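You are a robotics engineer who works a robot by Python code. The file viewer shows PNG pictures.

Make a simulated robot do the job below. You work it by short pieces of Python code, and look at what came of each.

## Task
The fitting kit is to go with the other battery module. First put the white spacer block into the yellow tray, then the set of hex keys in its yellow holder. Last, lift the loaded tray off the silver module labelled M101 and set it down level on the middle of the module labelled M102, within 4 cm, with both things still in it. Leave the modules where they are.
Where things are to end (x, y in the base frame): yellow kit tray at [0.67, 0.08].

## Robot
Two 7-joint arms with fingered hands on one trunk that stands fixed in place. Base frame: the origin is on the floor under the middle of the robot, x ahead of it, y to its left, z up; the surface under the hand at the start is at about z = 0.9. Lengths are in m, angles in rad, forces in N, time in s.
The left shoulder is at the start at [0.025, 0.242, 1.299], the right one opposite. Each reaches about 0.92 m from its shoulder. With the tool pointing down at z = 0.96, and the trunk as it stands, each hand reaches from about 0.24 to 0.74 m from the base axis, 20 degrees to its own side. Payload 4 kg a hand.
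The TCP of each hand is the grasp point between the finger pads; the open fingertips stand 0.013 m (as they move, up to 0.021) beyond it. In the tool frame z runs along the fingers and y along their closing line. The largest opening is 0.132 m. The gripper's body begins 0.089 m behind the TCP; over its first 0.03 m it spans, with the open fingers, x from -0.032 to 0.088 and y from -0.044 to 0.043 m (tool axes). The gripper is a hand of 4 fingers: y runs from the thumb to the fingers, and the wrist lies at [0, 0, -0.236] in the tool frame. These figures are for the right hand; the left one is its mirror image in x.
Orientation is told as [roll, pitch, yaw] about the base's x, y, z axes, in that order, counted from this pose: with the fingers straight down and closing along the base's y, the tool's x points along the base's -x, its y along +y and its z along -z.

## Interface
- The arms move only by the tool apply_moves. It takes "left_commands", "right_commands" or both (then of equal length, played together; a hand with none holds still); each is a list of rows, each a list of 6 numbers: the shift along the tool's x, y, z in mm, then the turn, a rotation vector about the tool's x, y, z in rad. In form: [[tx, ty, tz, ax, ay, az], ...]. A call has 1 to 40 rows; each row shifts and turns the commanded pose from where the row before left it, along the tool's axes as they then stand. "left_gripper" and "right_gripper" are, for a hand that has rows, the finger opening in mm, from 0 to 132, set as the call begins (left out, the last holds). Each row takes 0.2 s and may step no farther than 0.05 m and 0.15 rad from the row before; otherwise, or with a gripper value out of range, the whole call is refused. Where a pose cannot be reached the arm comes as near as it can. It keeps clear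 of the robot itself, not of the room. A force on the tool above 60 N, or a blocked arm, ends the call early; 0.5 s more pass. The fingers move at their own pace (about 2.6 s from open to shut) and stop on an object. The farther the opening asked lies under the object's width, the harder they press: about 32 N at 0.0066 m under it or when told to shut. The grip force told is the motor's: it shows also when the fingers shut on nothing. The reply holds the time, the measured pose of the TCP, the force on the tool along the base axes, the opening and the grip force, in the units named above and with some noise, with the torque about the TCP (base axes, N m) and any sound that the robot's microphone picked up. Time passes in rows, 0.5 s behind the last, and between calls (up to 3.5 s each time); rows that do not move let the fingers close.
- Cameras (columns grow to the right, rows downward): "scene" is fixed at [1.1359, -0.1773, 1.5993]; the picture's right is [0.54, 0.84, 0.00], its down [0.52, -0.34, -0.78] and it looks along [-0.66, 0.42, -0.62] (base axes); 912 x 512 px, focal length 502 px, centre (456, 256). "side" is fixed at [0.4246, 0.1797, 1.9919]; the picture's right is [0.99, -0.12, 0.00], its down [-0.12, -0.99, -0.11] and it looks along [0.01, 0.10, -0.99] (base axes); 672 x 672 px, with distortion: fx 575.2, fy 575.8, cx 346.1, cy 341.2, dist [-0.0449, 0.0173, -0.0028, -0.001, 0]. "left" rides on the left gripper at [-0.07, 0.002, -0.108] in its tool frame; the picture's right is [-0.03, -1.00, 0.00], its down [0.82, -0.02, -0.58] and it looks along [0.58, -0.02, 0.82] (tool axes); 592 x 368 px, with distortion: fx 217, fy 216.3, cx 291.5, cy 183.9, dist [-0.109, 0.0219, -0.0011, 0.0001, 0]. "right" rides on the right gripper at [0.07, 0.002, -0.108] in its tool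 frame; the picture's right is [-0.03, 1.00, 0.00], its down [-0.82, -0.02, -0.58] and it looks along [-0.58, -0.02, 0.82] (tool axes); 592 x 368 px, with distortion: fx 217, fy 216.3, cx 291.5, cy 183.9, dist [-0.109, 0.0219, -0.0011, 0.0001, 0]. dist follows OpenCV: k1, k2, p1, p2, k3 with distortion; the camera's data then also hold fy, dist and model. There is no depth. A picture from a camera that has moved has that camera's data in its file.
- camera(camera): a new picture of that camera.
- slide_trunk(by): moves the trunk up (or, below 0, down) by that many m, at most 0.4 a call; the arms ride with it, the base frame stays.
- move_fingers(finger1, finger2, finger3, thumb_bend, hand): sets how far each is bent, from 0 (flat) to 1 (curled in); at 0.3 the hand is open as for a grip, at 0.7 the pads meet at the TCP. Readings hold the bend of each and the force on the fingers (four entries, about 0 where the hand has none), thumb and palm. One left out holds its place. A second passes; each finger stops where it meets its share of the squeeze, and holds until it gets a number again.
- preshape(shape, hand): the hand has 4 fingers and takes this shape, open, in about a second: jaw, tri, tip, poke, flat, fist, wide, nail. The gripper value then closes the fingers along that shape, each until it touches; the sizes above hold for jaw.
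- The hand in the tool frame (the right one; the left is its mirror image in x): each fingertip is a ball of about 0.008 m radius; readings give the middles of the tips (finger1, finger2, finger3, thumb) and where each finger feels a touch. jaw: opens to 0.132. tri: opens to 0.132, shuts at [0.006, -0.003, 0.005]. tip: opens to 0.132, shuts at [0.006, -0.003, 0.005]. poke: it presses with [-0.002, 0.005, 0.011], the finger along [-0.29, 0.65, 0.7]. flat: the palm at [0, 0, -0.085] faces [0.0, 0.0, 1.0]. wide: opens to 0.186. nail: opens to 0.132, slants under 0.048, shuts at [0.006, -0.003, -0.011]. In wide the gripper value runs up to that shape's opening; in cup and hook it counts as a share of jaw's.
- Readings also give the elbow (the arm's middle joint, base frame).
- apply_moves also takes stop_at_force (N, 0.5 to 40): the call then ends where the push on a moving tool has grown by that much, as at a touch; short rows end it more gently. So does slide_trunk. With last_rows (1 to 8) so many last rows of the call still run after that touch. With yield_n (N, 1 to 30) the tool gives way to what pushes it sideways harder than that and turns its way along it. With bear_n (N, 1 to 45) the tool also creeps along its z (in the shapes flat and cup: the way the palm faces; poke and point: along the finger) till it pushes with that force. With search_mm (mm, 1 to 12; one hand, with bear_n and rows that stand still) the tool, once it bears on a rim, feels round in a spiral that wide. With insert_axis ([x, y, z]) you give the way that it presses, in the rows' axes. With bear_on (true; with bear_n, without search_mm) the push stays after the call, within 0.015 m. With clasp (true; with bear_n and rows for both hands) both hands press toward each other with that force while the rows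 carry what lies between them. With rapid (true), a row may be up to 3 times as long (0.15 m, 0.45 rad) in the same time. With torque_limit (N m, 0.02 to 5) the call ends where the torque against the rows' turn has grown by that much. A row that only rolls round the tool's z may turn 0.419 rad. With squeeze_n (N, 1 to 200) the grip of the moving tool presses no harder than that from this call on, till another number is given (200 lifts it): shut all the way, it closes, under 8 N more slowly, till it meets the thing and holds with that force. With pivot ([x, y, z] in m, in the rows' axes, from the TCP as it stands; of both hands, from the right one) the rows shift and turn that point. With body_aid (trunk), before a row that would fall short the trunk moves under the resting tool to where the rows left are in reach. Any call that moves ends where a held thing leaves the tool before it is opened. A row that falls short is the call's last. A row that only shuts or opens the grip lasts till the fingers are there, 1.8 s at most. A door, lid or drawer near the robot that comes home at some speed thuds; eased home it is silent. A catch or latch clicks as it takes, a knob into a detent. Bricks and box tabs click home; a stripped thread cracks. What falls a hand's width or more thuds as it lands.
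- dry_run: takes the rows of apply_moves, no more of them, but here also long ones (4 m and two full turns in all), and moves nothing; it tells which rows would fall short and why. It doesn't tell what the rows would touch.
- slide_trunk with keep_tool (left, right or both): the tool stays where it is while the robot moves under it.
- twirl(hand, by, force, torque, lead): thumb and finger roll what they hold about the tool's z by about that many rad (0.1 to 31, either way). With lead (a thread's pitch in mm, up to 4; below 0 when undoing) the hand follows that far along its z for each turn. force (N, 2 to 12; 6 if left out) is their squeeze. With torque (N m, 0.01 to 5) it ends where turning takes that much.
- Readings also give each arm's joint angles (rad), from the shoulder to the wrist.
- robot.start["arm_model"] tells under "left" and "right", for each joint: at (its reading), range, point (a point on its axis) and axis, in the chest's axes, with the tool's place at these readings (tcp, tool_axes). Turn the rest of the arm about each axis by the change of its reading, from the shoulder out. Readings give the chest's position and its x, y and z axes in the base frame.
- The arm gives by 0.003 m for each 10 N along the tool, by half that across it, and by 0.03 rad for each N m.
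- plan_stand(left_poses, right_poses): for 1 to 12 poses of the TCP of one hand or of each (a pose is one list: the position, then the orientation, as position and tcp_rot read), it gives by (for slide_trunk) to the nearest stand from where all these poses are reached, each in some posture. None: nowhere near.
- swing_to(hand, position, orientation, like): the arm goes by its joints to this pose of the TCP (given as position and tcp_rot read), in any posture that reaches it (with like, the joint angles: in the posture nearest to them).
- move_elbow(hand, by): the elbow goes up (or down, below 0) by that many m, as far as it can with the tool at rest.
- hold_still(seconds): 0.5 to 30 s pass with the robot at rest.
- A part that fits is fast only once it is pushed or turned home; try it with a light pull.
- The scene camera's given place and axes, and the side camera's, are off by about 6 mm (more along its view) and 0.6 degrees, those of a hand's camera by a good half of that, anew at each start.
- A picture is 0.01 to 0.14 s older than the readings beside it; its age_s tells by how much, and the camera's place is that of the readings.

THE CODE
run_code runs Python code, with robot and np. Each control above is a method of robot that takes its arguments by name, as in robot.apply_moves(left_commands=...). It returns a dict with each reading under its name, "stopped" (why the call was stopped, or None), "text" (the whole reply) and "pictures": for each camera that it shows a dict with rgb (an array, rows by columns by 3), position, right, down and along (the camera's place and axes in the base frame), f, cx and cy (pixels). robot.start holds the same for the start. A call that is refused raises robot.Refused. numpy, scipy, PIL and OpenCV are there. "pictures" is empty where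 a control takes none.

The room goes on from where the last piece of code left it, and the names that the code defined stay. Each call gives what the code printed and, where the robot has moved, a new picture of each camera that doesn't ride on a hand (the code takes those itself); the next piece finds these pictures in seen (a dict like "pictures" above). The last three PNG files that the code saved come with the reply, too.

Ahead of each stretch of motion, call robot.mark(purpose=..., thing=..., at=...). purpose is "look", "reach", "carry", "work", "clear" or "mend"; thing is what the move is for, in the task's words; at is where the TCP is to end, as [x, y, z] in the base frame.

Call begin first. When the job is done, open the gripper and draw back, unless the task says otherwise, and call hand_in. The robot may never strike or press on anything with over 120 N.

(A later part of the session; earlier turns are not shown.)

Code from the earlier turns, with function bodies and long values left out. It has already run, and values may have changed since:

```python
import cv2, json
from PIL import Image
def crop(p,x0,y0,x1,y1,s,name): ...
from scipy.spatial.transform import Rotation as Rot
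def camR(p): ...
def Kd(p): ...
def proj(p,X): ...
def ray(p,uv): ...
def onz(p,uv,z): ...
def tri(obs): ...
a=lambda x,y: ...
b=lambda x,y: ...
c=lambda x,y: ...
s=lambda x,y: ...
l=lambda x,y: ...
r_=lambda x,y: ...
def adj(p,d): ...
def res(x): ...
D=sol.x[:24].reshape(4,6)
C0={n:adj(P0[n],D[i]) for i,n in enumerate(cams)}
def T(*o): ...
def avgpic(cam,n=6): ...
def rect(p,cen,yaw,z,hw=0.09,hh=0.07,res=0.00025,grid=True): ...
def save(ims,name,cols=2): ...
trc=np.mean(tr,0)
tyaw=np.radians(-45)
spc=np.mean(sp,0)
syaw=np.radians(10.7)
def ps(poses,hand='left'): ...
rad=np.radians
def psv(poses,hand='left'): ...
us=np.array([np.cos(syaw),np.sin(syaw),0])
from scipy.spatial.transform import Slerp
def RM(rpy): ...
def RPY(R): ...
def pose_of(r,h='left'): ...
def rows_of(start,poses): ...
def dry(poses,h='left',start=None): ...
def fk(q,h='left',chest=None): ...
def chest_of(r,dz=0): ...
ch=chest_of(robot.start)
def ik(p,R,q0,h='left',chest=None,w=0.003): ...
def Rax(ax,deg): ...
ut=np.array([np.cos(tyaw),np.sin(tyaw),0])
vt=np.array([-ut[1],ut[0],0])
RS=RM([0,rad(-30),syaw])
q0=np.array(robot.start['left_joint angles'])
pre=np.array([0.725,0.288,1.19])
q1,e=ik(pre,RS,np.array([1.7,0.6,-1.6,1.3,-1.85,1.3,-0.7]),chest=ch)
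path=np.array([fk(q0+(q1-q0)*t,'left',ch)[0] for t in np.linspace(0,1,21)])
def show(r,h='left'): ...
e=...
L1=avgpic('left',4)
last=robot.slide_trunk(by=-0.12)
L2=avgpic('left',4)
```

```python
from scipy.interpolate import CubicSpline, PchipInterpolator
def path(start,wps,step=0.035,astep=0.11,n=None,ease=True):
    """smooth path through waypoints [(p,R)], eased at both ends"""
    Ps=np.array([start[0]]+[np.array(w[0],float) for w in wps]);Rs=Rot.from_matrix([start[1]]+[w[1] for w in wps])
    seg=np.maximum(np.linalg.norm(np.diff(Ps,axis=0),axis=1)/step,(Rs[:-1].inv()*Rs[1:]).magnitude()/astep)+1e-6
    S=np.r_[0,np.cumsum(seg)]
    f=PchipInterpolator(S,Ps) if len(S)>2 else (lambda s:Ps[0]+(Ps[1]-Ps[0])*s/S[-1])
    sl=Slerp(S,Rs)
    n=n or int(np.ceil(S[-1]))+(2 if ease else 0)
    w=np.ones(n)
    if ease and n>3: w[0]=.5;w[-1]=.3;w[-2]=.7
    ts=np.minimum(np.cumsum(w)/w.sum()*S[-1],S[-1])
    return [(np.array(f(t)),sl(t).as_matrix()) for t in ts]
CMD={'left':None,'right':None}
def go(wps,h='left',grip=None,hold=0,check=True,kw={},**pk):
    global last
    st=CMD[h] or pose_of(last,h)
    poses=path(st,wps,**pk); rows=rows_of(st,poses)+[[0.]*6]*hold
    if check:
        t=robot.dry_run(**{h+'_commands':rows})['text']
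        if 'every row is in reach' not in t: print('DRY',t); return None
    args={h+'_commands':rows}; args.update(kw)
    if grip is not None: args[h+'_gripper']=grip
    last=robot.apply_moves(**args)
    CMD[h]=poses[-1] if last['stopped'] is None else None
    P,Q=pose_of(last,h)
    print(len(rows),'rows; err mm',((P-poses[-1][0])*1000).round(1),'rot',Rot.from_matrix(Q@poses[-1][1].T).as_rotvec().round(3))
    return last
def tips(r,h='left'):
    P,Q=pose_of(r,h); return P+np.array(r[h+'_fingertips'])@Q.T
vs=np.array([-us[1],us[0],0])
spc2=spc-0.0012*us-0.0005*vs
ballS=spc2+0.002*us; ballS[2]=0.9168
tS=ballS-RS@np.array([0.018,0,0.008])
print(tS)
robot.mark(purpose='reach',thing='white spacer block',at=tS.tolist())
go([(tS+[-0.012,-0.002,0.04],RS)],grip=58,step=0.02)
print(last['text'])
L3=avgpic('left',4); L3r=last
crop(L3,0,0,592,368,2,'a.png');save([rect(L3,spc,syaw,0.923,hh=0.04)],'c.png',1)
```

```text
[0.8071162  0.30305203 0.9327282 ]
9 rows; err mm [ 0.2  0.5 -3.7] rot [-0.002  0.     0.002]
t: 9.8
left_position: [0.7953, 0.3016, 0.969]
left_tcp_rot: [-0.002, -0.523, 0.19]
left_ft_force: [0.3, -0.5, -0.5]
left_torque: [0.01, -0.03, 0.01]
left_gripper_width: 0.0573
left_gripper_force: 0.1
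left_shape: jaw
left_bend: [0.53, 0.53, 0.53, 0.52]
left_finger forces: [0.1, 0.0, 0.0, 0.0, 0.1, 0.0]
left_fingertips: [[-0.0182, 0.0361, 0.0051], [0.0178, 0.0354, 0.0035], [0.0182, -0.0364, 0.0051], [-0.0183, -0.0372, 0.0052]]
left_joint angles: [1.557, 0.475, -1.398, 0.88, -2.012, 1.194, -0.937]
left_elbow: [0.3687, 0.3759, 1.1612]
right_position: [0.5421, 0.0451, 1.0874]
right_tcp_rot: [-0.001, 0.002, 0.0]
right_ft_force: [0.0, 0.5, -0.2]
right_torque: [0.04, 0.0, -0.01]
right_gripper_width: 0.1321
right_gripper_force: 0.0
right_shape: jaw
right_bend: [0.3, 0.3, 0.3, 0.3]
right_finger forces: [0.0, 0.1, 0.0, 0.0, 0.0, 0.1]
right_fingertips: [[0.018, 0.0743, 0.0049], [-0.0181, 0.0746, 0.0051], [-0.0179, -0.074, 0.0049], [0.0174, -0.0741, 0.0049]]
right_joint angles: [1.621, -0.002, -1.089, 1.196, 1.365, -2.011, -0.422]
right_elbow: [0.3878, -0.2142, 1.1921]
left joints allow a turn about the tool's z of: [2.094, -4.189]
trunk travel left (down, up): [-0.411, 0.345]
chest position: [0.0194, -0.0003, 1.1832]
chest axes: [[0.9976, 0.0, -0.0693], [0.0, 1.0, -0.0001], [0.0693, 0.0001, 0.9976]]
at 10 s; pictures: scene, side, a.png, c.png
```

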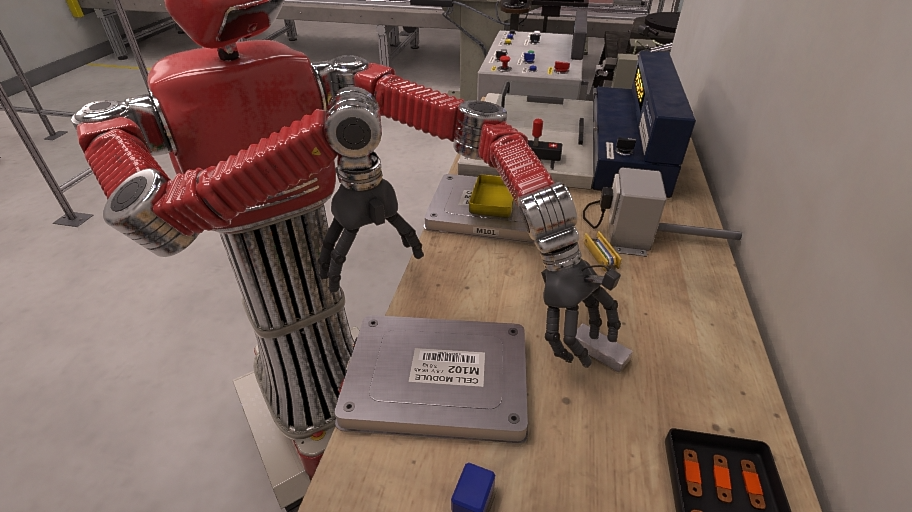

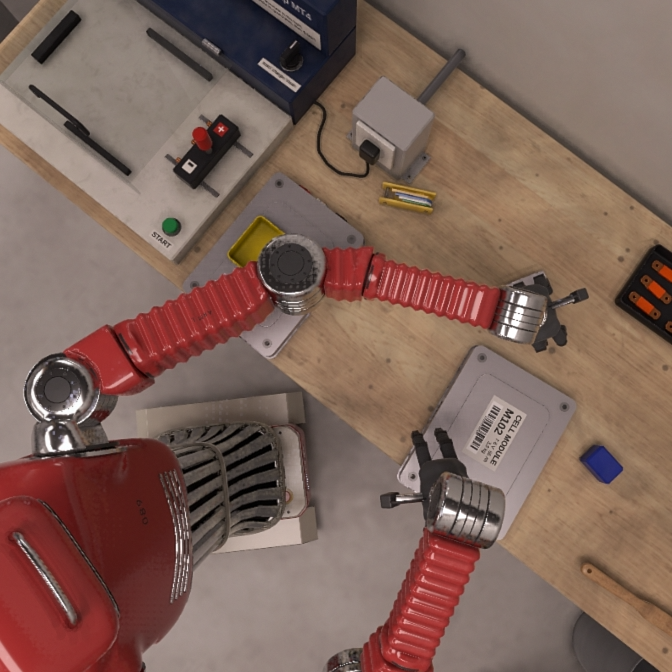

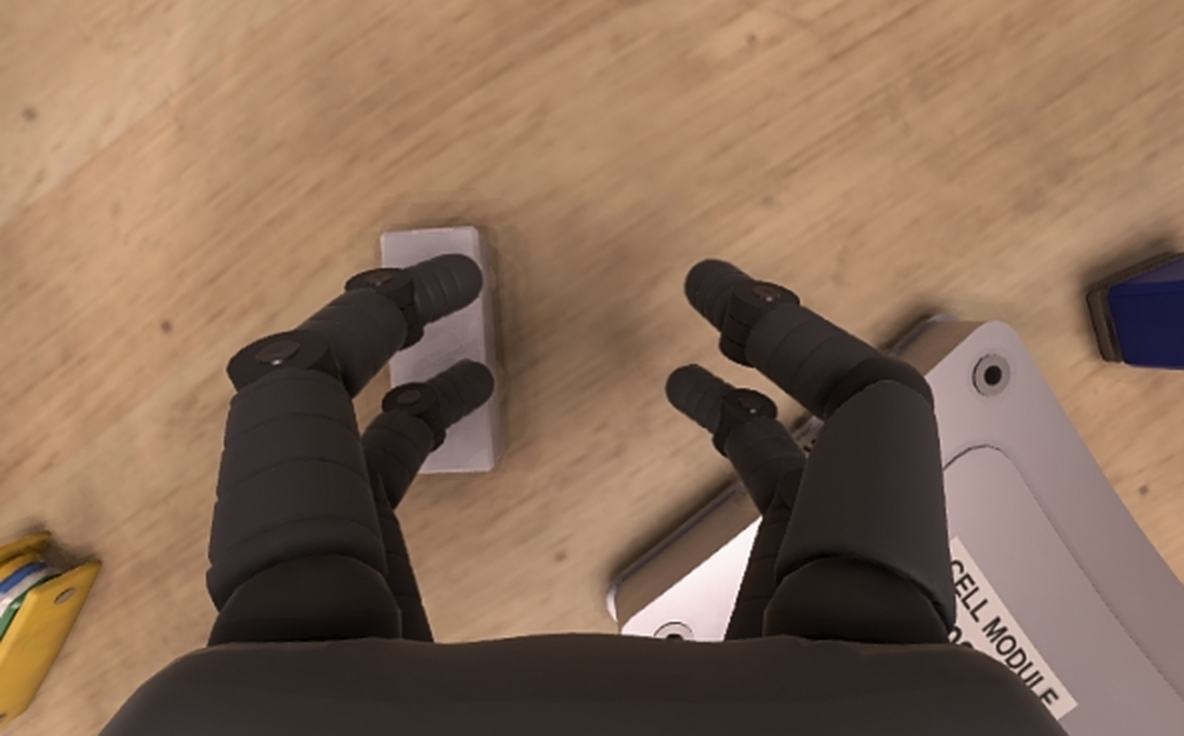

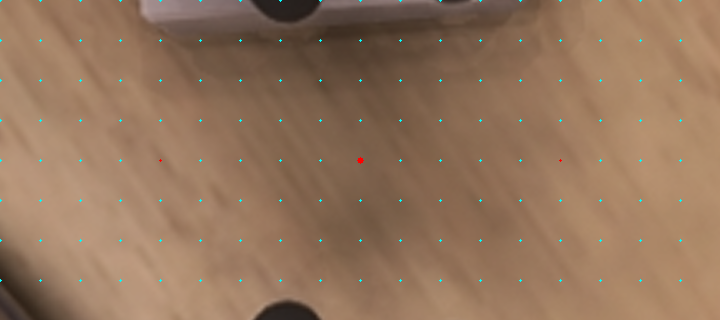

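```python
def fixed(cam,n=4):
    q=dict(C0[cam]); q['rgb']=avgpic(cam,n)['rgb']; return q
Sc=fixed('scene');Sd=fixed('side');L4=avgpic('left',4)
print(tips(last).round(4))
im=crop(Sc,520,280,660,400,7,'a.png')
import PIL.ImageDraw as IDr
d=IDr.Draw(im)
for u,v in proj(Sc,tips(last)): x=(u-520)*7;y=(v-280)*7; d.ellipse([x-3,y-3,x+3,y+3],fill='red')
im.save('a.png')
cen=spc+0.055*vs
save([rect(p,cen,syaw,0.923,hh=0.05) for p in [Sc,Sd,L4,L3]],'b.png')
df=np.abs(Sc['rgb'].astype(int)-C0['scene']['rgb']).astype(np.uint8)
Image.fromarray(np.clip(df.astype(int)*3,0,255).astype(np.uint8)).save('c.png')
```

```text
[[0.8065 0.3405 0.9736]
 [0.7752 0.3338 0.957 ]
 [0.7892 0.2633 0.9556]
 [0.8204 0.2685 0.9737]]
at 10 s; pictures: a.png, b.png, c.png
```

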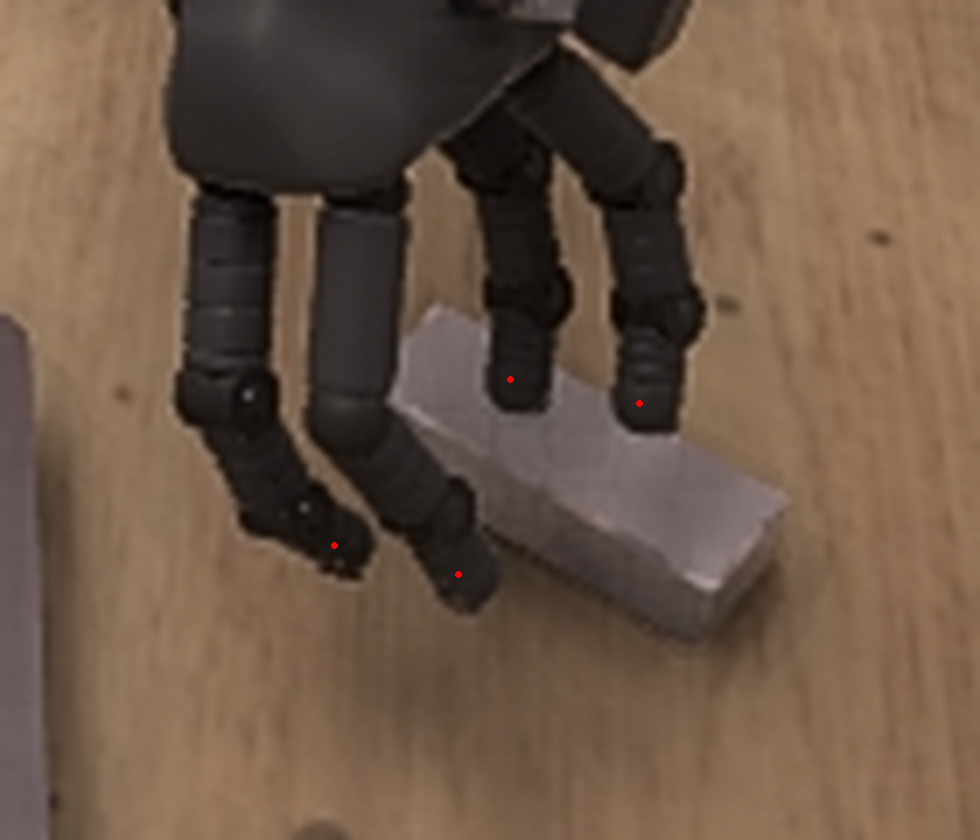

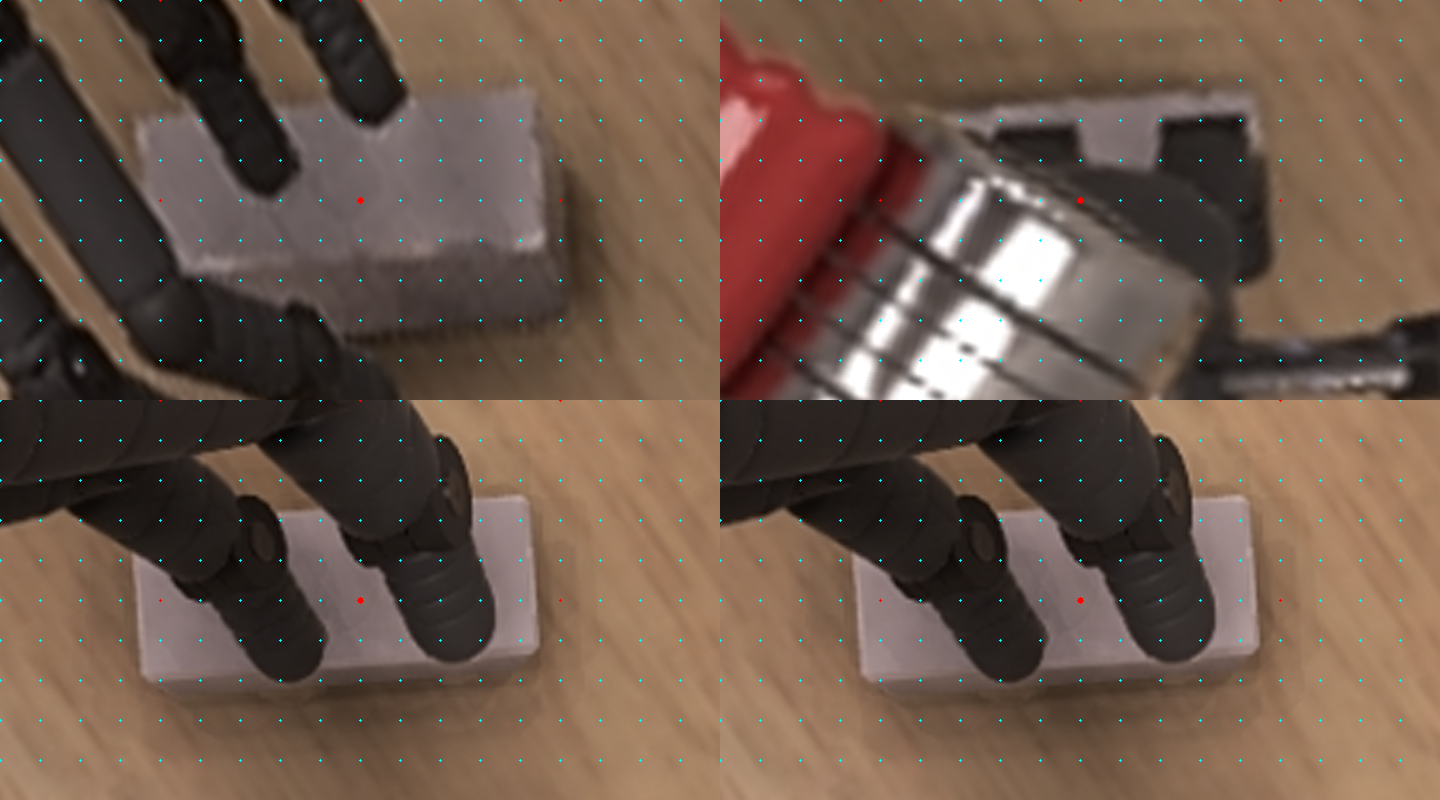

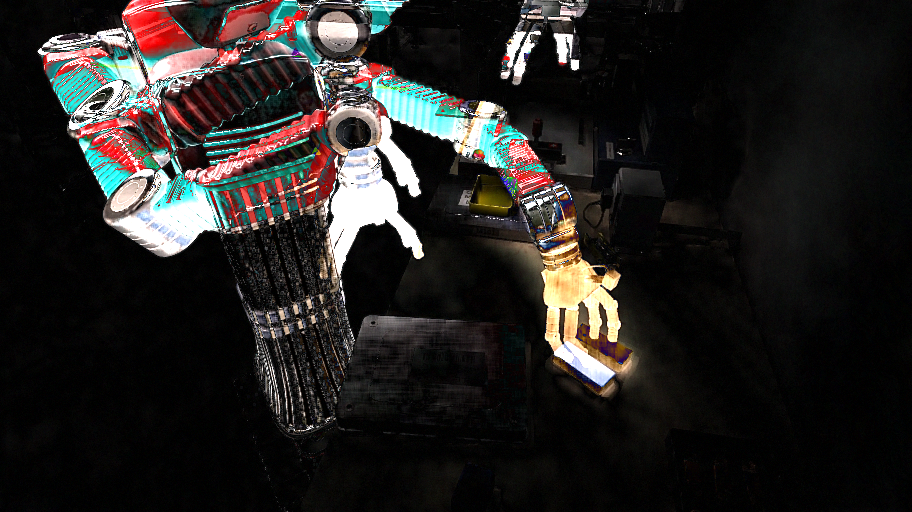

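```python
def in_tool(p,r):
    P,Q=pose_of(r); q=dict(p); q['position']=Q.T@(p['position']-P)
    for k in ['right','down','along']: q[k]=Q.T@p[k]
    return q
ct=in_tool(L4,last); print({k:np.round(ct[k],4) for k in ['position','right','down','along']})
print(proj(ct,np.array(last['left_fingertips']))*2)
def onx(p,uv,x):
    v=ray(p,uv); return p['position']+v*(x-p['position'][0])/v[0]
for rr in [0.008,0.009,0.01,0.011]:
    print(rr,'DIP',onx(ct,np.array([380,279])/2,-0.018-rr).round(4),onx(ct,np.array([408,398])/2,0.018-rr).round(4),'PIP',onx(ct,np.array([281,352])/2,-0.018-rr-.001).round(4))
    print('   open DIP',onx(ct,np.array([287,287])/2,-0.018-rr).round(4),'PIP',onx(ct,np.array([250,360])/2,-0.018-rr-.001).round(4))
# side view of the front fingers in the tool frame
def rect_tool(p,x,res=0.0002):
    Y,Z=np.meshgrid(np.arange(0.09,-0.09,-res),np.arange(-0.09,0.03,res))
    X=np.stack([np.full_like(Y,x),Y,Z],-1).reshape(-1,3); uv=proj(p,X)-.5
    im=cv2.remap(np.clip(p['rgb'].astype(float)*1.6,0,255).astype(np.uint8),uv[:,0].reshape(Y.shape).astype(np.float32),uv[:,1].reshape(Y.shape).astype(np.float32),cv2.INTER_CUBIC)
    for y in np.arange(-9,10):
        for z in np.arange(-9,4): cv2.circle(im,(int(round((0.09-y*.01)/res)),int(round((z*.01+.09)/res))),3 if y==0 and z==0 else 1,(0,255,255),-1)
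    return im
save([rect_tool(ct,-0.018)],'a.png',1)
crop(L4,170,100,420,230,5,'b.png')
```

```text
{'position': array([-0.068 ,  0.0009, -0.1083]), 'right': array([-2.480e-02, -9.998e-01, -1.000e-04]), 'down': array([ 0.817 , -0.0201, -0.5764]), 'along': array([ 0.5762, -0.0144,  0.8171])}
[[453.99547921 278.05454883]
 [470.56873707 382.86617839]
 [689.01675238 385.17891861]
 [712.38011484 283.48683627]]
0.008 DIP [-0.026   0.0485 -0.0135] [ 0.01    0.0487 -0.0144] PIP [-0.027   0.0533 -0.0473]
   open DIP [-0.026   0.0697 -0.0181] PIP [-0.027   0.0577 -0.05  ]
0.009 DIP [-0.027   0.0473 -0.0158] [ 0.009   0.0481 -0.0156] PIP [-0.028   0.0521 -0.0488]
   open DIP [-0.027   0.0681 -0.0203] PIP [-0.028   0.0563 -0.0514]
0.01 DIP [-0.028   0.0462 -0.018 ] [ 0.008   0.0475 -0.0168] PIP [-0.029   0.0508 -0.0503]
   open DIP [-0.028   0.0664 -0.0224] PIP [-0.029   0.0549 -0.0528]
0.011 DIP [-0.029   0.0451 -0.0203] [ 0.007   0.0468 -0.018 ] PIP [-0.03    0.0495 -0.0517]
   open DIP [-0.029   0.0648 -0.0246] PIP [-0.03    0.0535 -0.0542]
at 10 s; pictures: a.png, b.png
```

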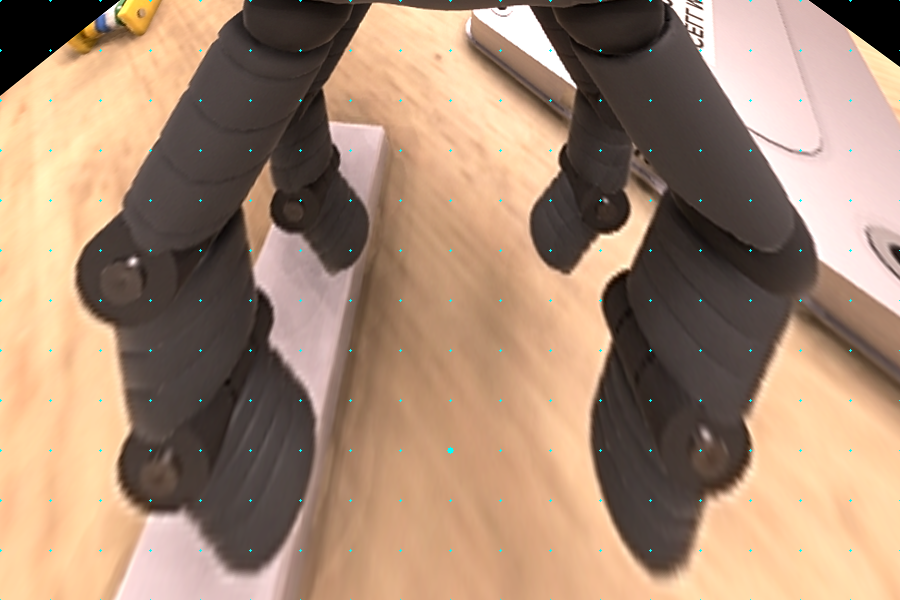

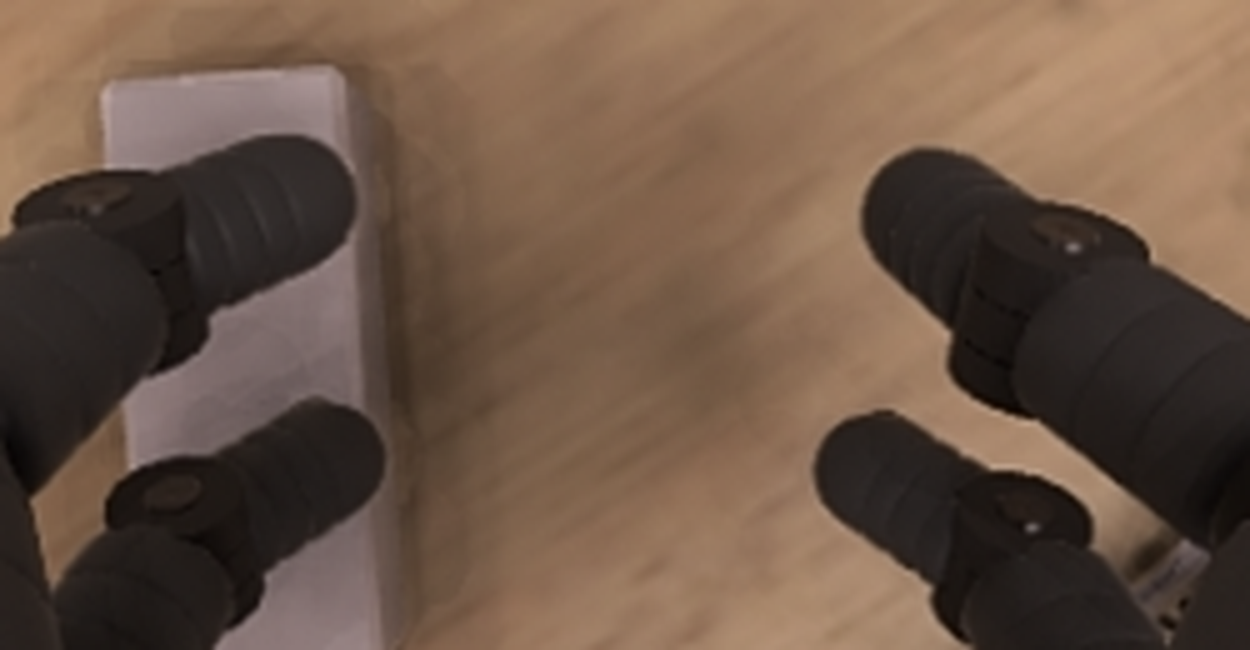

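```python
def fresh(h='left',n=5):
    rs=[robot.camera(camera=h) for _ in range(n)]
    if h+'_position' not in rs[0]: print('no readings',rs[0].keys()); return pose_of(last,h)
    return np.mean([r[h+'_position'] for r in rs],0),RM(np.mean([r[h+'_tcp_rot'] for r in rs],0))
CMD['left']=fresh(); print(CMD['left'][0],RPY(CMD['left'][1]))
spc3=cen-0.0063*us+0.0032*vs; syaw2=syaw+rad(4.2)
us2=np.array([np.cos(syaw2),np.sin(syaw2),0]);vs2=np.array([-us2[1],us2[0],0])
RS2=RM([0,rad(-30),syaw2])
ballS=spc3+0.001*us2; ballS[2]=0.9165
tS=ballS-RS2@np.array([0.018,0,0.005]); print(spc3,tS)
robot.mark(purpose='reach',thing='white spacer block',at=tS.tolist())
go([(tS+[0,-0.008,0.033],RS2),(tS+[0,0,0.02],RS2),(tS,RS2)],step=0.014)
show(last); print(tips(last).round(4))
L5=avgpic('left',3);Sc=fixed('scene',3)
crop(L5,170,80,420,260,5,'a.png');crop(Sc,540,280,680,400,7,'b.png')
save([rect(L5,spc3,syaw2,0.923,hh=0.045)],'c.png',1)
```

```text
no readings dict_keys(['stopped', 'text', 'taken', 'pictures'])
[0.7953 0.3016 0.969 ] [-0.002 -0.523  0.19 ]
[0.77785405 0.35726158 0.92284727] [0.7914688  0.36088418 0.92983013]
9 rows; err mm [-0.2 -1.2  0.2] rot [ 0.002  0.001 -0.005]
stopped None t 12.0
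  position [0.7913, 0.3597, 0.93]
  tcp_rot [0.003, -0.523, 0.254]
  ft_force [0.6, 0.5, -1.3]
  torque [-0.01, 0.01, -0.03]
  gripper_width 0.0572
  gripper_force 0.0
  bend [0.53, 0.53, 0.53, 0.53]
  finger forces [0.1, 0.0, 0.0, 0.0, 0.1, 0.0]
  fingertips [[-0.0183, 0.0367, 0.0057], [0.0173, 0.0368, 0.0044], [0.0182, -0.0364, 0.0051], [-0.0183, -0.0372, 0.0052]]
  joint angles [1.499, 0.534, -1.405, 0.841, -2.023, 1.124, -0.946]
  elbow [0.356, 0.3971, 1.1451]
[[0.8001 0.3999 0.9343]
 [0.7696 0.3921 0.9176]
 [0.7877 0.3212 0.9164]
 [0.8186 0.3284 0.9345]]
at 12 s; pictures: scene, side, a.png, b.png, c.png
```

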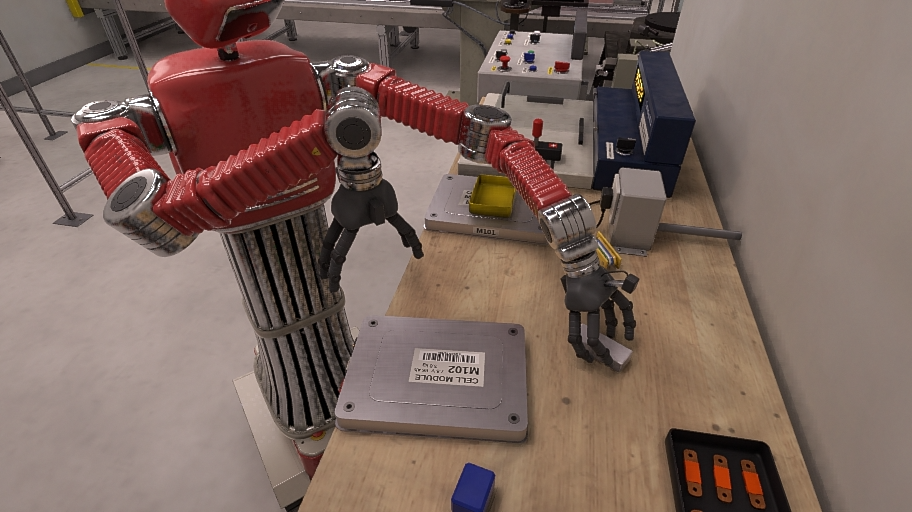

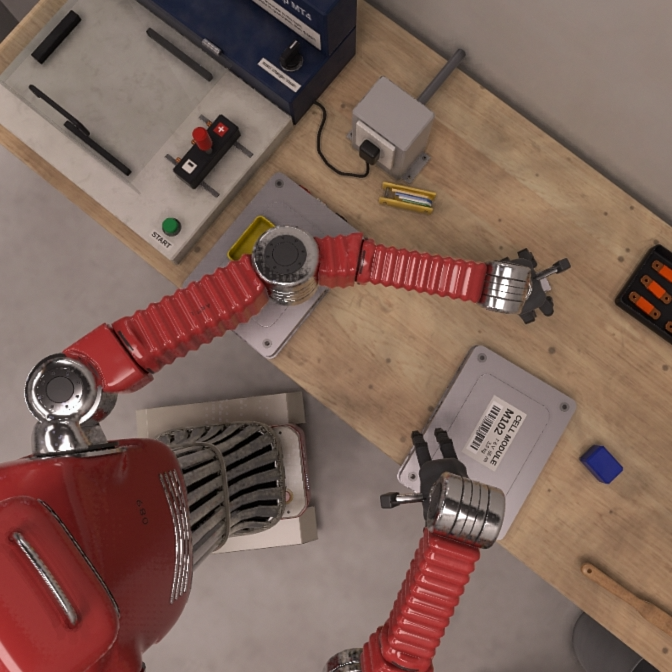

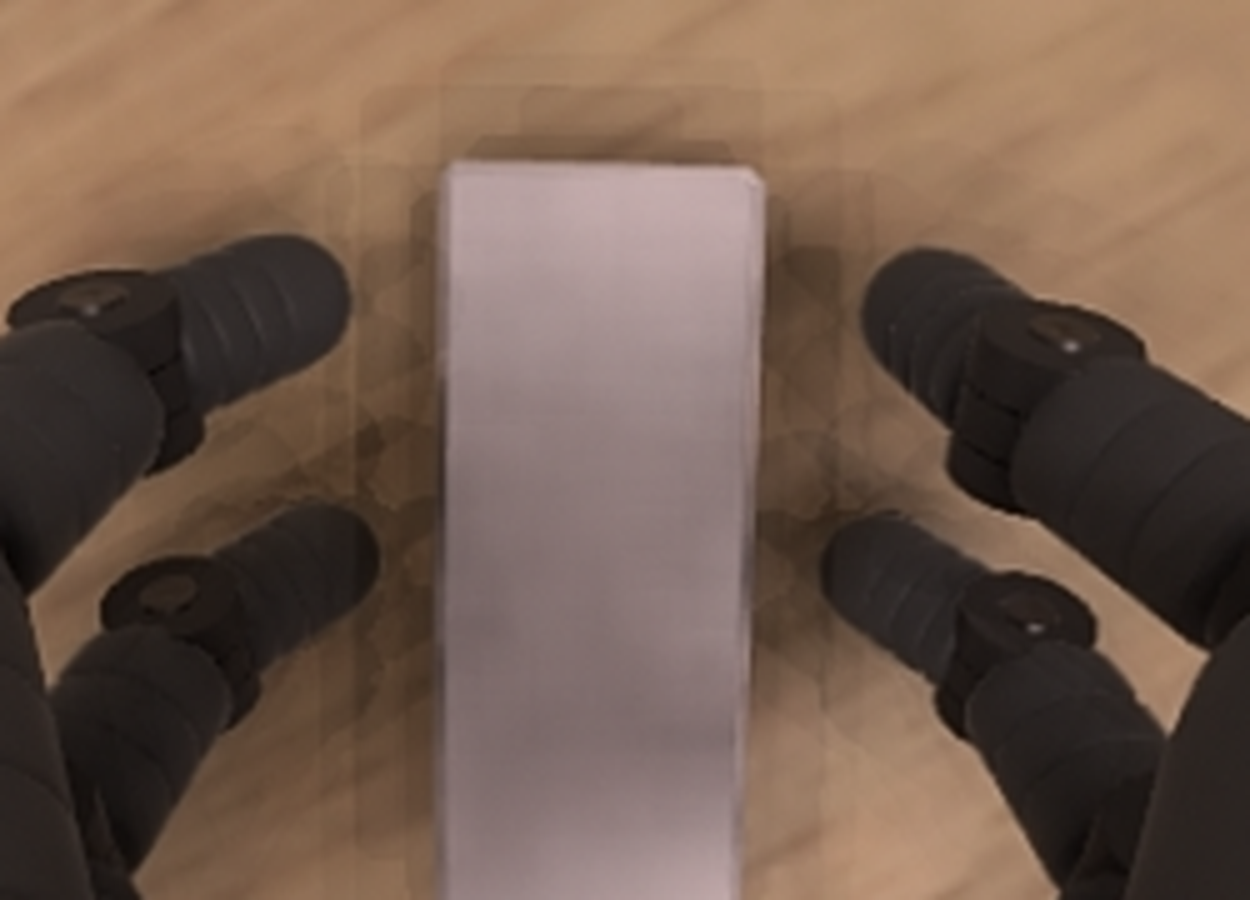

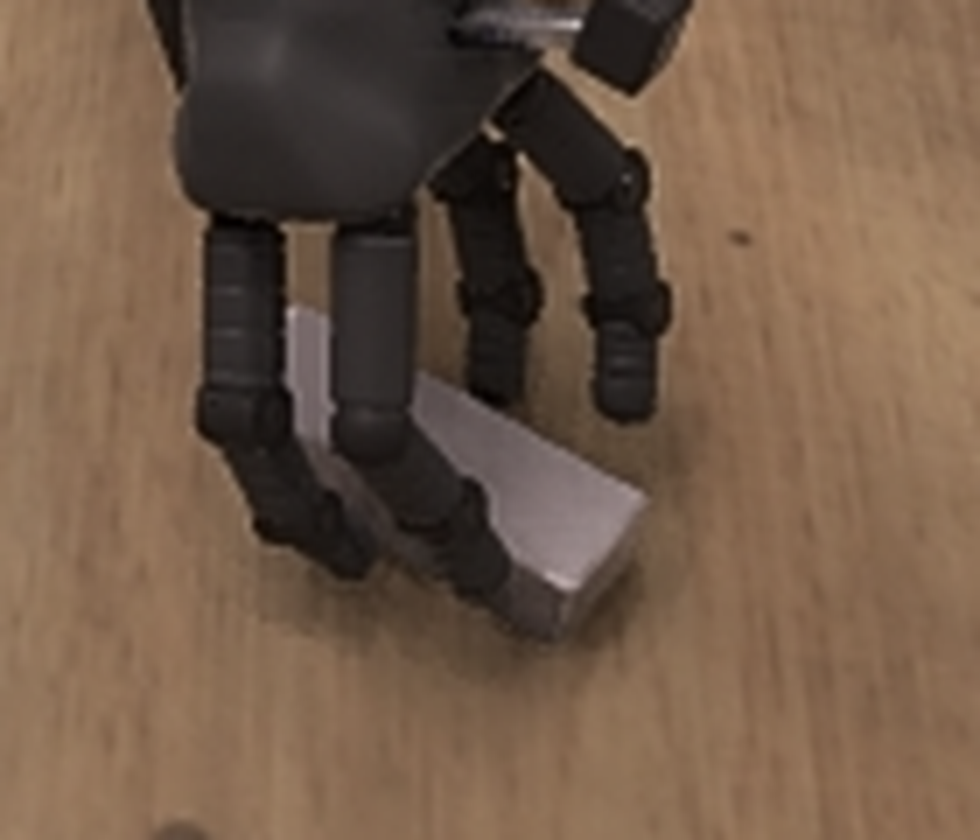

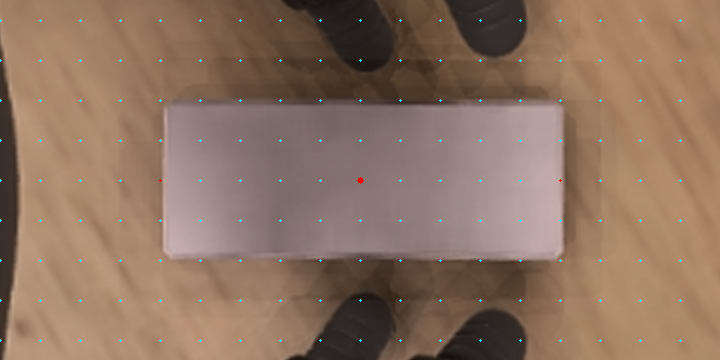

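```python
last=robot.apply_moves(left_commands=[[0.]*6]*2,left_gripper=28,squeeze_n=24)
print(last['text']); print(tips(last).round(4))
L5=avgpic('left',3);Sc=fixed('scene',3)
crop(L5,170,80,420,300,4,'a.png');crop(Sc,540,280,680,400,7,'b.png')
```

```text
t: 14.5
left_position: [0.7913, 0.3609, 0.9309]
left_tcp_rot: [0.003, -0.523, 0.254]
left_ft_force: [0.2, -0.4, 1.8]
left_mean force: [-0.32, -0.05, 0.28]
left_torque: [-0.02, 0.03, -0.02]
left_gripper_width: 0.0288
left_gripper_force: 0.0
left_shape: jaw
left_bend: [0.61, 0.59, 0.59, 0.62]
left_finger forces: [0.0, 6.1, 6.3, 0.1, 0.0, 0.1]
left_fingertips: [[-0.0179, 0.0217, 0.0057], [0.0175, 0.0258, 0.0071], [0.0184, -0.0258, 0.006], [-0.0185, -0.0218, 0.0056]]
left_touch: [-, [0.0178, 0.0201, 0.0059], [0.0182, -0.0202, 0.0064], -]
left_joint angles: [1.501, 0.532, -1.403, 0.836, -2.021, 1.124, -0.951]
left_elbow: [0.356, 0.3971, 1.1451]
right_position: [0.542, 0.045, 1.0874]
right_tcp_rot: [-0.001, 0.002, 0.0]
right_ft_force: [-0.4, 0.8, 0.3]
right_mean force: [-0.02, -0.08, 0.09]
right_torque: [0.02, 0.01, 0.01]
right_gripper_width: 0.1321
right_gripper_force: 0.0
right_shape: jaw
right_bend: [0.3, 0.3, 0.3, 0.3]
right_finger forces: [0.0, 0.1, 0.0, 0.1, 0.0, 0.0]
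right_fingertips: [[0.018, 0.0743, 0.0049], [-0.0181, 0.0746, 0.0051], [-0.0179, -0.074, 0.0049], [0.0174, -0.0741, 0.0049]]
right_joint angles: [1.621, -0.003, -1.089, 1.196, 1.365, -2.011, -0.424]
right_elbow: [0.3878, -0.2142, 1.1921]
left joints allow a turn about the tool's z of: [2.094, -4.189]
trunk travel left (down, up): [-0.411, 0.345]
chest position: [0.0192, -0.0004, 1.1832]
chest axes: [[0.9976, -0.0001, -0.0691], [0.0001, 1.0, 0.0], [0.0691, 0.0, 0.9976]]
[[0.8036 0.3865 0.935 ]
 [0.7735 0.383  0.9161]
 [0.7853 0.3327 0.9164]
 [0.815  0.3446 0.9352]]
at 14 s; pictures: scene, side, a.png, b.png
```

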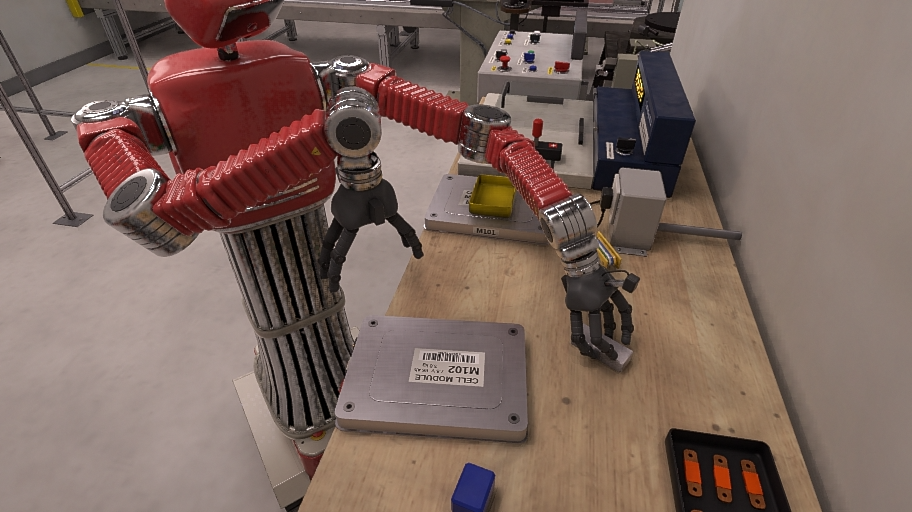

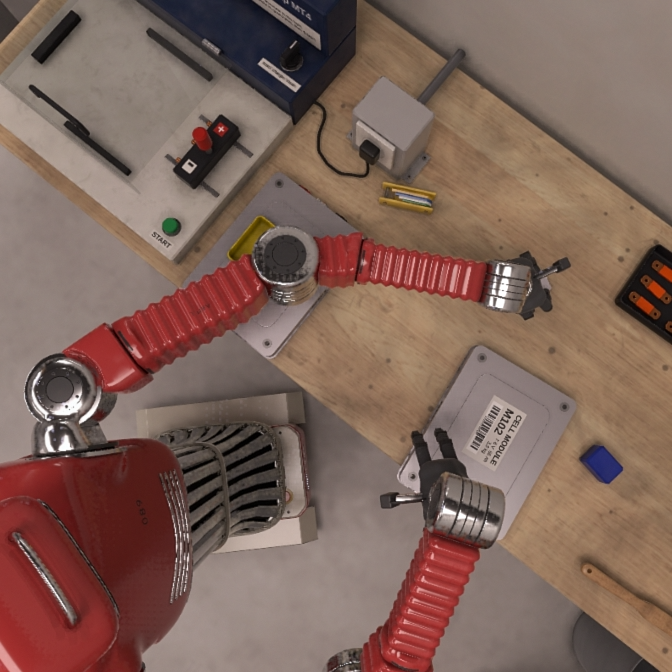

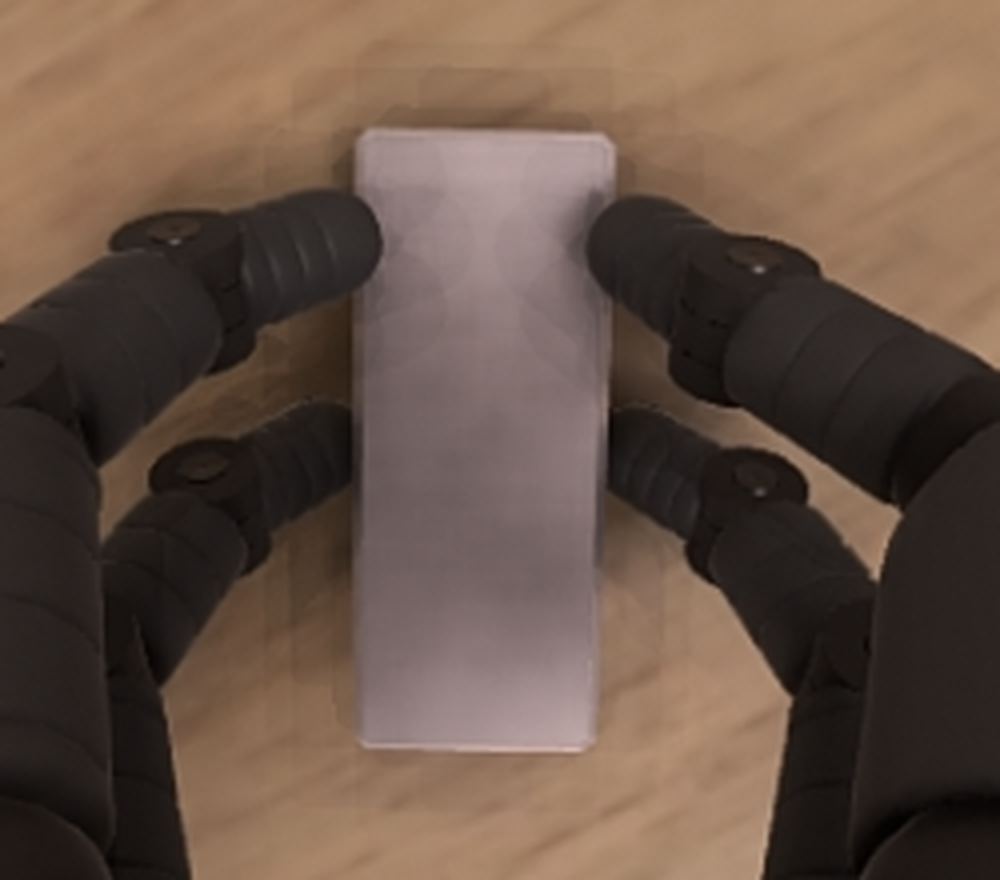

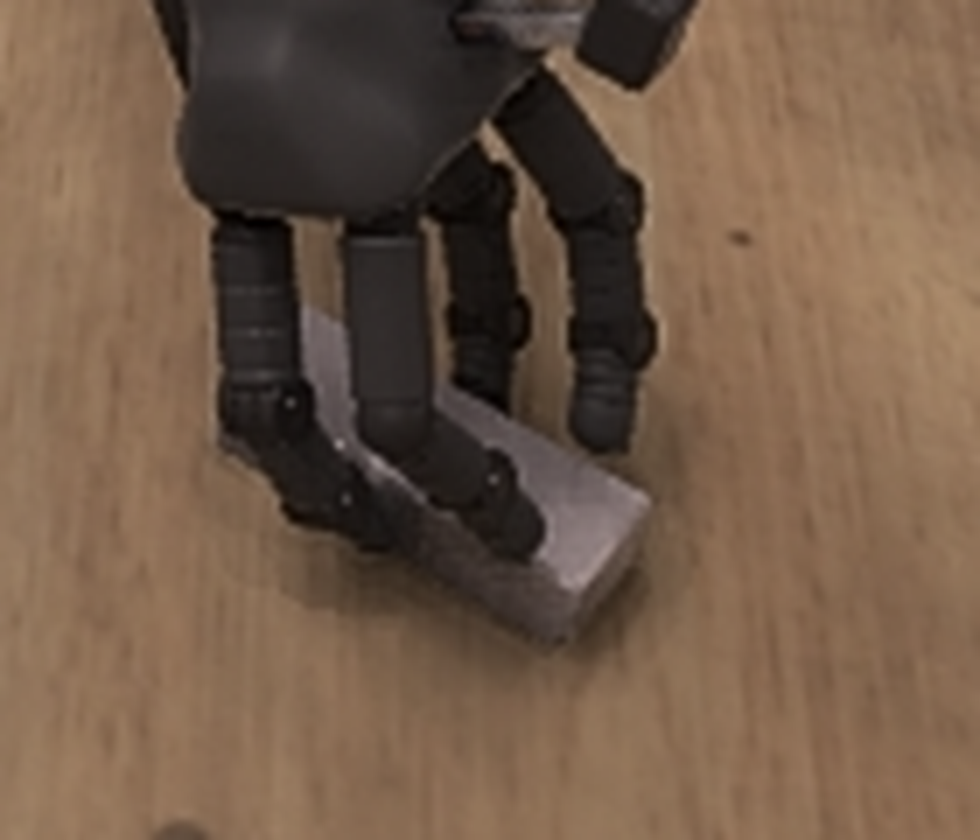

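```python
Pg,Qg=pose_of(last)
OS_R=Qg.T@np.array([us2,vs2,[0,0,1]]).T; OS_p=Qg.T@(np.r_[(spc3+0.001*us2)[:2],0.9115]-Pg)
trc2=trc-0.001*vt-0.0003*ut; FLOOR=0.937; RIM=0.9645
Rt=np.array([ut,vt,[0,0,1]]).T
def place_pose(tilt,vwall,hlow,uc=0.0):
    Ro=Rax(ut,-tilt)@Rt
    edge=np.r_[trc2[:2],FLOOR+hlow]+uc*ut+(-0.047+vwall+0.040)*vt
    c=edge-Ro@np.array([0,0.020,-0.0115])
    Q=Ro@OS_R.T; return c-Q@OS_p,Q
def finger_pts(ytip,ztip=0.006):
    yd=np.interp(ytip,[0.020,0.028,0.036,0.074],[0.0365,0.042,0.0475,0.068]);yp=np.interp(ytip,[0.02,0.036,0.074],[0.048,0.052,0.0563])
    J=np.array([[ytip,ztip,0.008],[yd,-0.015,0.0088],[yp,-0.049,0.0098],[0.028,-0.092,0.011]])
    return np.vstack([np.linspace(J[i],J[i+1],12) for i in range(3)])
def rim_clear(P,Q,ytip):
    out={}
    for nm,sx,sy in [('f1',-1,1),('f2',1,1),('f3',1,-1),('th',-1,-1)]:
        F=finger_pts(ytip); X=P+np.c_[np.full(len(F),0.018*sx),sy*F[:,0],F[:,1]]@Q.T
        L=(X-np.r_[trc2[:2],0])@Rt
        dv=np.maximum(np.abs(np.abs(L[:,1])-0.0485)-0.0015,0);dz=np.maximum(L[:,2]-RIM,0)
        out[nm]=(round(1000*np.min(np.hypot(dv,dz)-F[:,2]),1),round(1000*np.min(L[:,2]-FLOOR-F[:,2]),1))
    return out
for tilt in [16,20,24]:
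  for hl in [0,0.003]:
    P,Q=place_pose(tilt,0.004,hl); print(tilt,hl,rim_clear(P,Q,0.026),rim_clear(P,Q,0.033))
print('lever',T(('scene',np.array([537.5,121])),('side',np.array([199,133]))))
PP,QP=place_pose(22,0.004,0.001)
chn=chest_of(last); q=np.array(last['left_joint angles'])
wps=[(Pg+[-0.003,0,0.03],Qg),(np.array([0.66,0.37,1.03]),Slerp([0,1],Rot.from_matrix([Qg,QP]))(0.25).as_matrix()),(np.array([0.42,0.42,1.05]),Slerp([0,1],Rot.from_matrix([Qg,QP]))(0.8).as_matrix()),(PP+[0,0,0.05],QP)]
for p,R in path(CMD['left'],wps,step=0.03,astep=0.1)+[(PP,QP)]:
    q,e=ik(p,R,q,chest=chn); pts=fk(q,'left',chn)[2]; print(p.round(3),q.round(2),pts[3].round(2),pts[5].round(2))
```

```text
16 0 {'f1': (np.float64(14.8), np.float64(23.8)), 'f2': (np.float64(8.2), np.float64(6.4)), 'f3': (np.float64(-3.3), np.float64(20.6)), 'th': (np.float64(12.7), np.float64(38.0))} {'f1': (np.float64(10.9), np.float64(21.9)), 'f2': (np.float64(4.5), np.float64(4.5)), 'f3': (np.float64(-5.0), np.float64(22.5)), 'th': (np.float64(12.5), np.float64(39.9))}
16 0.003 {'f1': (np.float64(17.2), np.float64(26.8)), 'f2': (np.float64(9.9), np.float64(9.4)), 'f3': (np.float64(-1.9), np.float64(23.6)), 'th': (np.float64(15.4), np.float64(41.0))} {'f1': (np.float64(13.3), np.float64(24.9)), 'f2': (np.float64(6.0), np.float64(7.5)), 'f3': (np.float64(-2.0), np.float64(25.5)), 'th': (np.float64(15.5), np.float64(42.9))}
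20 0 {'f1': (np.float64(10.9), np.float64(22.6)), 'f2': (np.float64(4.6), np.float64(5.7)), 'f3': (np.float64(-0.4), np.float64(23.3)), 'th': (np.float64(16.3), np.float64(40.3))} {'f1': (np.float64(7.0), np.float64(20.2)), 'f2': (np.float64(1.1), np.float64(3.3)), 'f3': (np.float64(-1.8), np.float64(25.7)), 'th': (np.float64(15.9), np.float64(42.7))}
20 0.003 {'f1': (np.float64(13.3), np.float64(25.6)), 'f2': (np.float64(6.5), np.float64(8.7)), 'f3': (np.float64(1.5), np.float64(26.3)), 'th': (np.float64(18.9), np.float64(43.3))} {'f1': (np.float64(9.5), np.float64(23.2)), 'f2': (np.float64(2.7), np.float64(6.3)), 'f3': (np.float64(1.2), np.float64(28.7)), 'th': (np.float64(18.8), np.float64(45.7))}
24 0 {'f1': (np.float64(7.0), np.float64(21.3)), 'f2': (np.float64(0.9), np.float64(4.8)), 'f3': (np.float64(2.9), np.float64(25.9)), 'th': (np.float64(19.9), np.float64(42.4))} {'f1': (np.float64(3.0), np.float64(18.5)), 'f2': (np.float64(-2.4), np.float64(2.0)), 'f3': (np.float64(1.5), np.float64(28.7)), 'th': (np.float64(19.4), np.float64(45.2))}
24 0.003 {'f1': (np.float64(9.5), np.float64(24.3)), 'f2': (np.float64(2.9), np.float64(7.8)), 'f3': (np.float64(4.9), np.float64(28.9)), 'th': (np.float64(22.4), np.float64(45.4))} {'f1': (np.float64(5.6), np.float64(21.5)), 'f2': (np.float64(-0.6), np.float64(5.0)), 'f3': (np.float64(4.4), np.float64(31.7)), 'th': (np.float64(22.3), np.float64(48.2))}
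[0.222  0.667  1.0565] [array([ 0.5, -0.1]), array([-0.3,  0.7])]
lever [0.22202975 0.66701244 1.05652898]
[0.791 0.361 0.946] [ 1.52  0.54 -1.4   0.85 -2.02  1.15 -0.95] [0.36 0.4  1.15] [0.68 0.33 1.15]
[0.785 0.361 0.969] [ 1.55  0.57 -1.39  0.9  -1.99  1.19 -0.97] [0.35 0.41 1.16] [0.67 0.33 1.17]
[0.768 0.362 0.987] [ 1.56  0.64 -1.37  1.01 -1.96  1.22 -0.99] [0.34 0.43 1.17] [0.65 0.35 1.19]
[0.742 0.364 1.004] [ 1.57  0.74 -1.35  1.17 -1.92  1.26 -0.99] [0.32 0.46 1.17] [0.63 0.36 1.21]
[0.711 0.366 1.017] [ 1.57  0.84 -1.33  1.32 -1.88  1.29 -1.  ] [0.3  0.49 1.17] [0.6  0.37 1.22]
[0.679 0.368 1.026] [ 1.57  0.94 -1.31  1.45 -1.83  1.31 -1.01] [0.27 0.51 1.17] [0.57 0.38 1.23]
[0.651 0.371 1.031] [ 1.56  1.02 -1.29  1.55 -1.77  1.31 -1.04] [0.25 0.53 1.17] [0.54 0.39 1.24]
[0.624 0.375 1.035] [ 1.55  1.09 -1.27  1.63 -1.7   1.3  -1.1 ] [0.23 0.54 1.17] [0.52 0.41 1.24]
[0.597 0.379 1.039] [ 1.53  1.17 -1.25  1.7  -1.62  1.3  -1.17] [0.2  0.56 1.18] [0.49 0.43 1.25]
[0.568 0.385 1.042] [ 1.52  1.25 -1.24  1.75 -1.54  1.29 -1.25] [0.18 0.57 1.18] [0.47 0.44 1.25]
[0.54  0.391 1.045] [ 1.51  1.33 -1.22  1.8  -1.46  1.29 -1.34] [0.15 0.58 1.18] [0.45 0.46 1.25]
[0.511 0.398 1.047] [ 1.5   1.41 -1.22  1.84 -1.37  1.29 -1.44] [0.12 0.59 1.18] [0.43 0.48 1.25]
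[0.483 0.405 1.048] [ 1.49  1.48 -1.21  1.88 -1.28  1.3  -1.54] [0.1  0.59 1.19] [0.41 0.5  1.25]
[0.455 0.412 1.05 ] [ 1.48  1.56 -1.22  1.9  -1.19  1.31 -1.65] [0.07 0.6  1.19] [0.38 0.51 1.25]
[0.427 0.418 1.05 ] [ 1.48  1.63 -1.23  1.92 -1.11  1.33 -1.76] [0.05 0.6  1.19] [0.37 0.53 1.25]
[0.399 0.425 1.048] [ 1.48  1.69 -1.24  1.94 -1.04  1.35 -1.86] [0.03 0.6  1.2 ] [0.35 0.54 1.25]
[0.372 0.432 1.043] [ 1.47  1.76 -1.28  1.96 -0.98  1.36 -1.97] [0.   0.59 1.2 ] [0.33 0.56 1.24]
[0.345 0.438 1.034] [ 1.47  1.82 -1.31  1.97 -0.93  1.38 -2.08] [-0.02  0.59  1.2 ] [0.31 0.57 1.23]
[0.326 0.443 1.027] [ 1.47  1.86 -1.34  1.98 -0.9   1.4  -2.16] [-0.03  0.59  1.2 ] [0.29 0.58 1.22]
[0.318 0.445 1.024] [ 1.47  1.88 -1.36  1.98 -0.89  1.41 -2.19] [-0.04  0.59  1.2 ] [0.29 0.58 1.21]
[0.318 0.445 0.974] [ 1.43  1.88 -1.47  1.99 -0.92  1.28 -2.28] [-0.04  0.59  1.2 ] [0.29 0.58 1.16]
at 14 s; pictures: none, as the robot has not moved
```

```python
PP,QP=place_pose(21,0.004,0.002)
sl=Slerp([0,1],Rot.from_matrix([Qg,QP]))
wps=[(Pg+[-0.002,0,0.03],Qg),(np.array([0.68,0.37,1.02]),sl(0.2).as_matrix()),(np.array([0.43,0.42,1.04]),sl(0.8).as_matrix()),(PP+[0,0,0.045],QP)]
robot.mark(purpose='carry',thing='white spacer block',at=PP.tolist())
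go(wps,step=0.028,astep=0.09)
show(last); print(last['left_touch'])
L6=avgpic('left',3);Sc=fixed('scene',3);Sd=fixed('side',3)
crop(L6,0,0,592,368,2,'a.png');crop(Sc,410,100,680,280,5,'b.png')
save([rect(p,trc2,tyaw,RIM) for p in [L6,Sc]],'c.png')
```

```text
21 rows; err mm [ 0.8  2.3 -1.3] rot [ 0.006 -0.005 -0.005]
stopped None t 19.2
  position [0.3188, 0.4472, 1.0187]
  tcp_rot [-0.406, -0.488, -0.596]
  ft_force [-0.5, 0.0, -2.1]
  torque [-0.01, 0.0, -0.02]
  gripper_width 0.0288
  gripper_force 0.1
  bend [0.61, 0.6, 0.6, 0.62]
  finger forces [0.0, 19.8, 19.4, 0.0, 0.1, 0.1]
  fingertips [[-0.0179, 0.0217, 0.0057], [0.0181, 0.0246, 0.0064], [0.0181, -0.0252, 0.0049], [-0.0185, -0.0218, 0.0056]]
  joint angles [1.438, 1.888, -1.347, 1.997, -0.906, 1.374, -2.213]
  elbow [-0.0429, 0.5905, 1.2096]
[None, [0.0184, 0.0201, 0.0066], [0.0181, -0.0205, 0.0061], None]
at 19 s; pictures: scene, side, a.png, b.png, c.png
```

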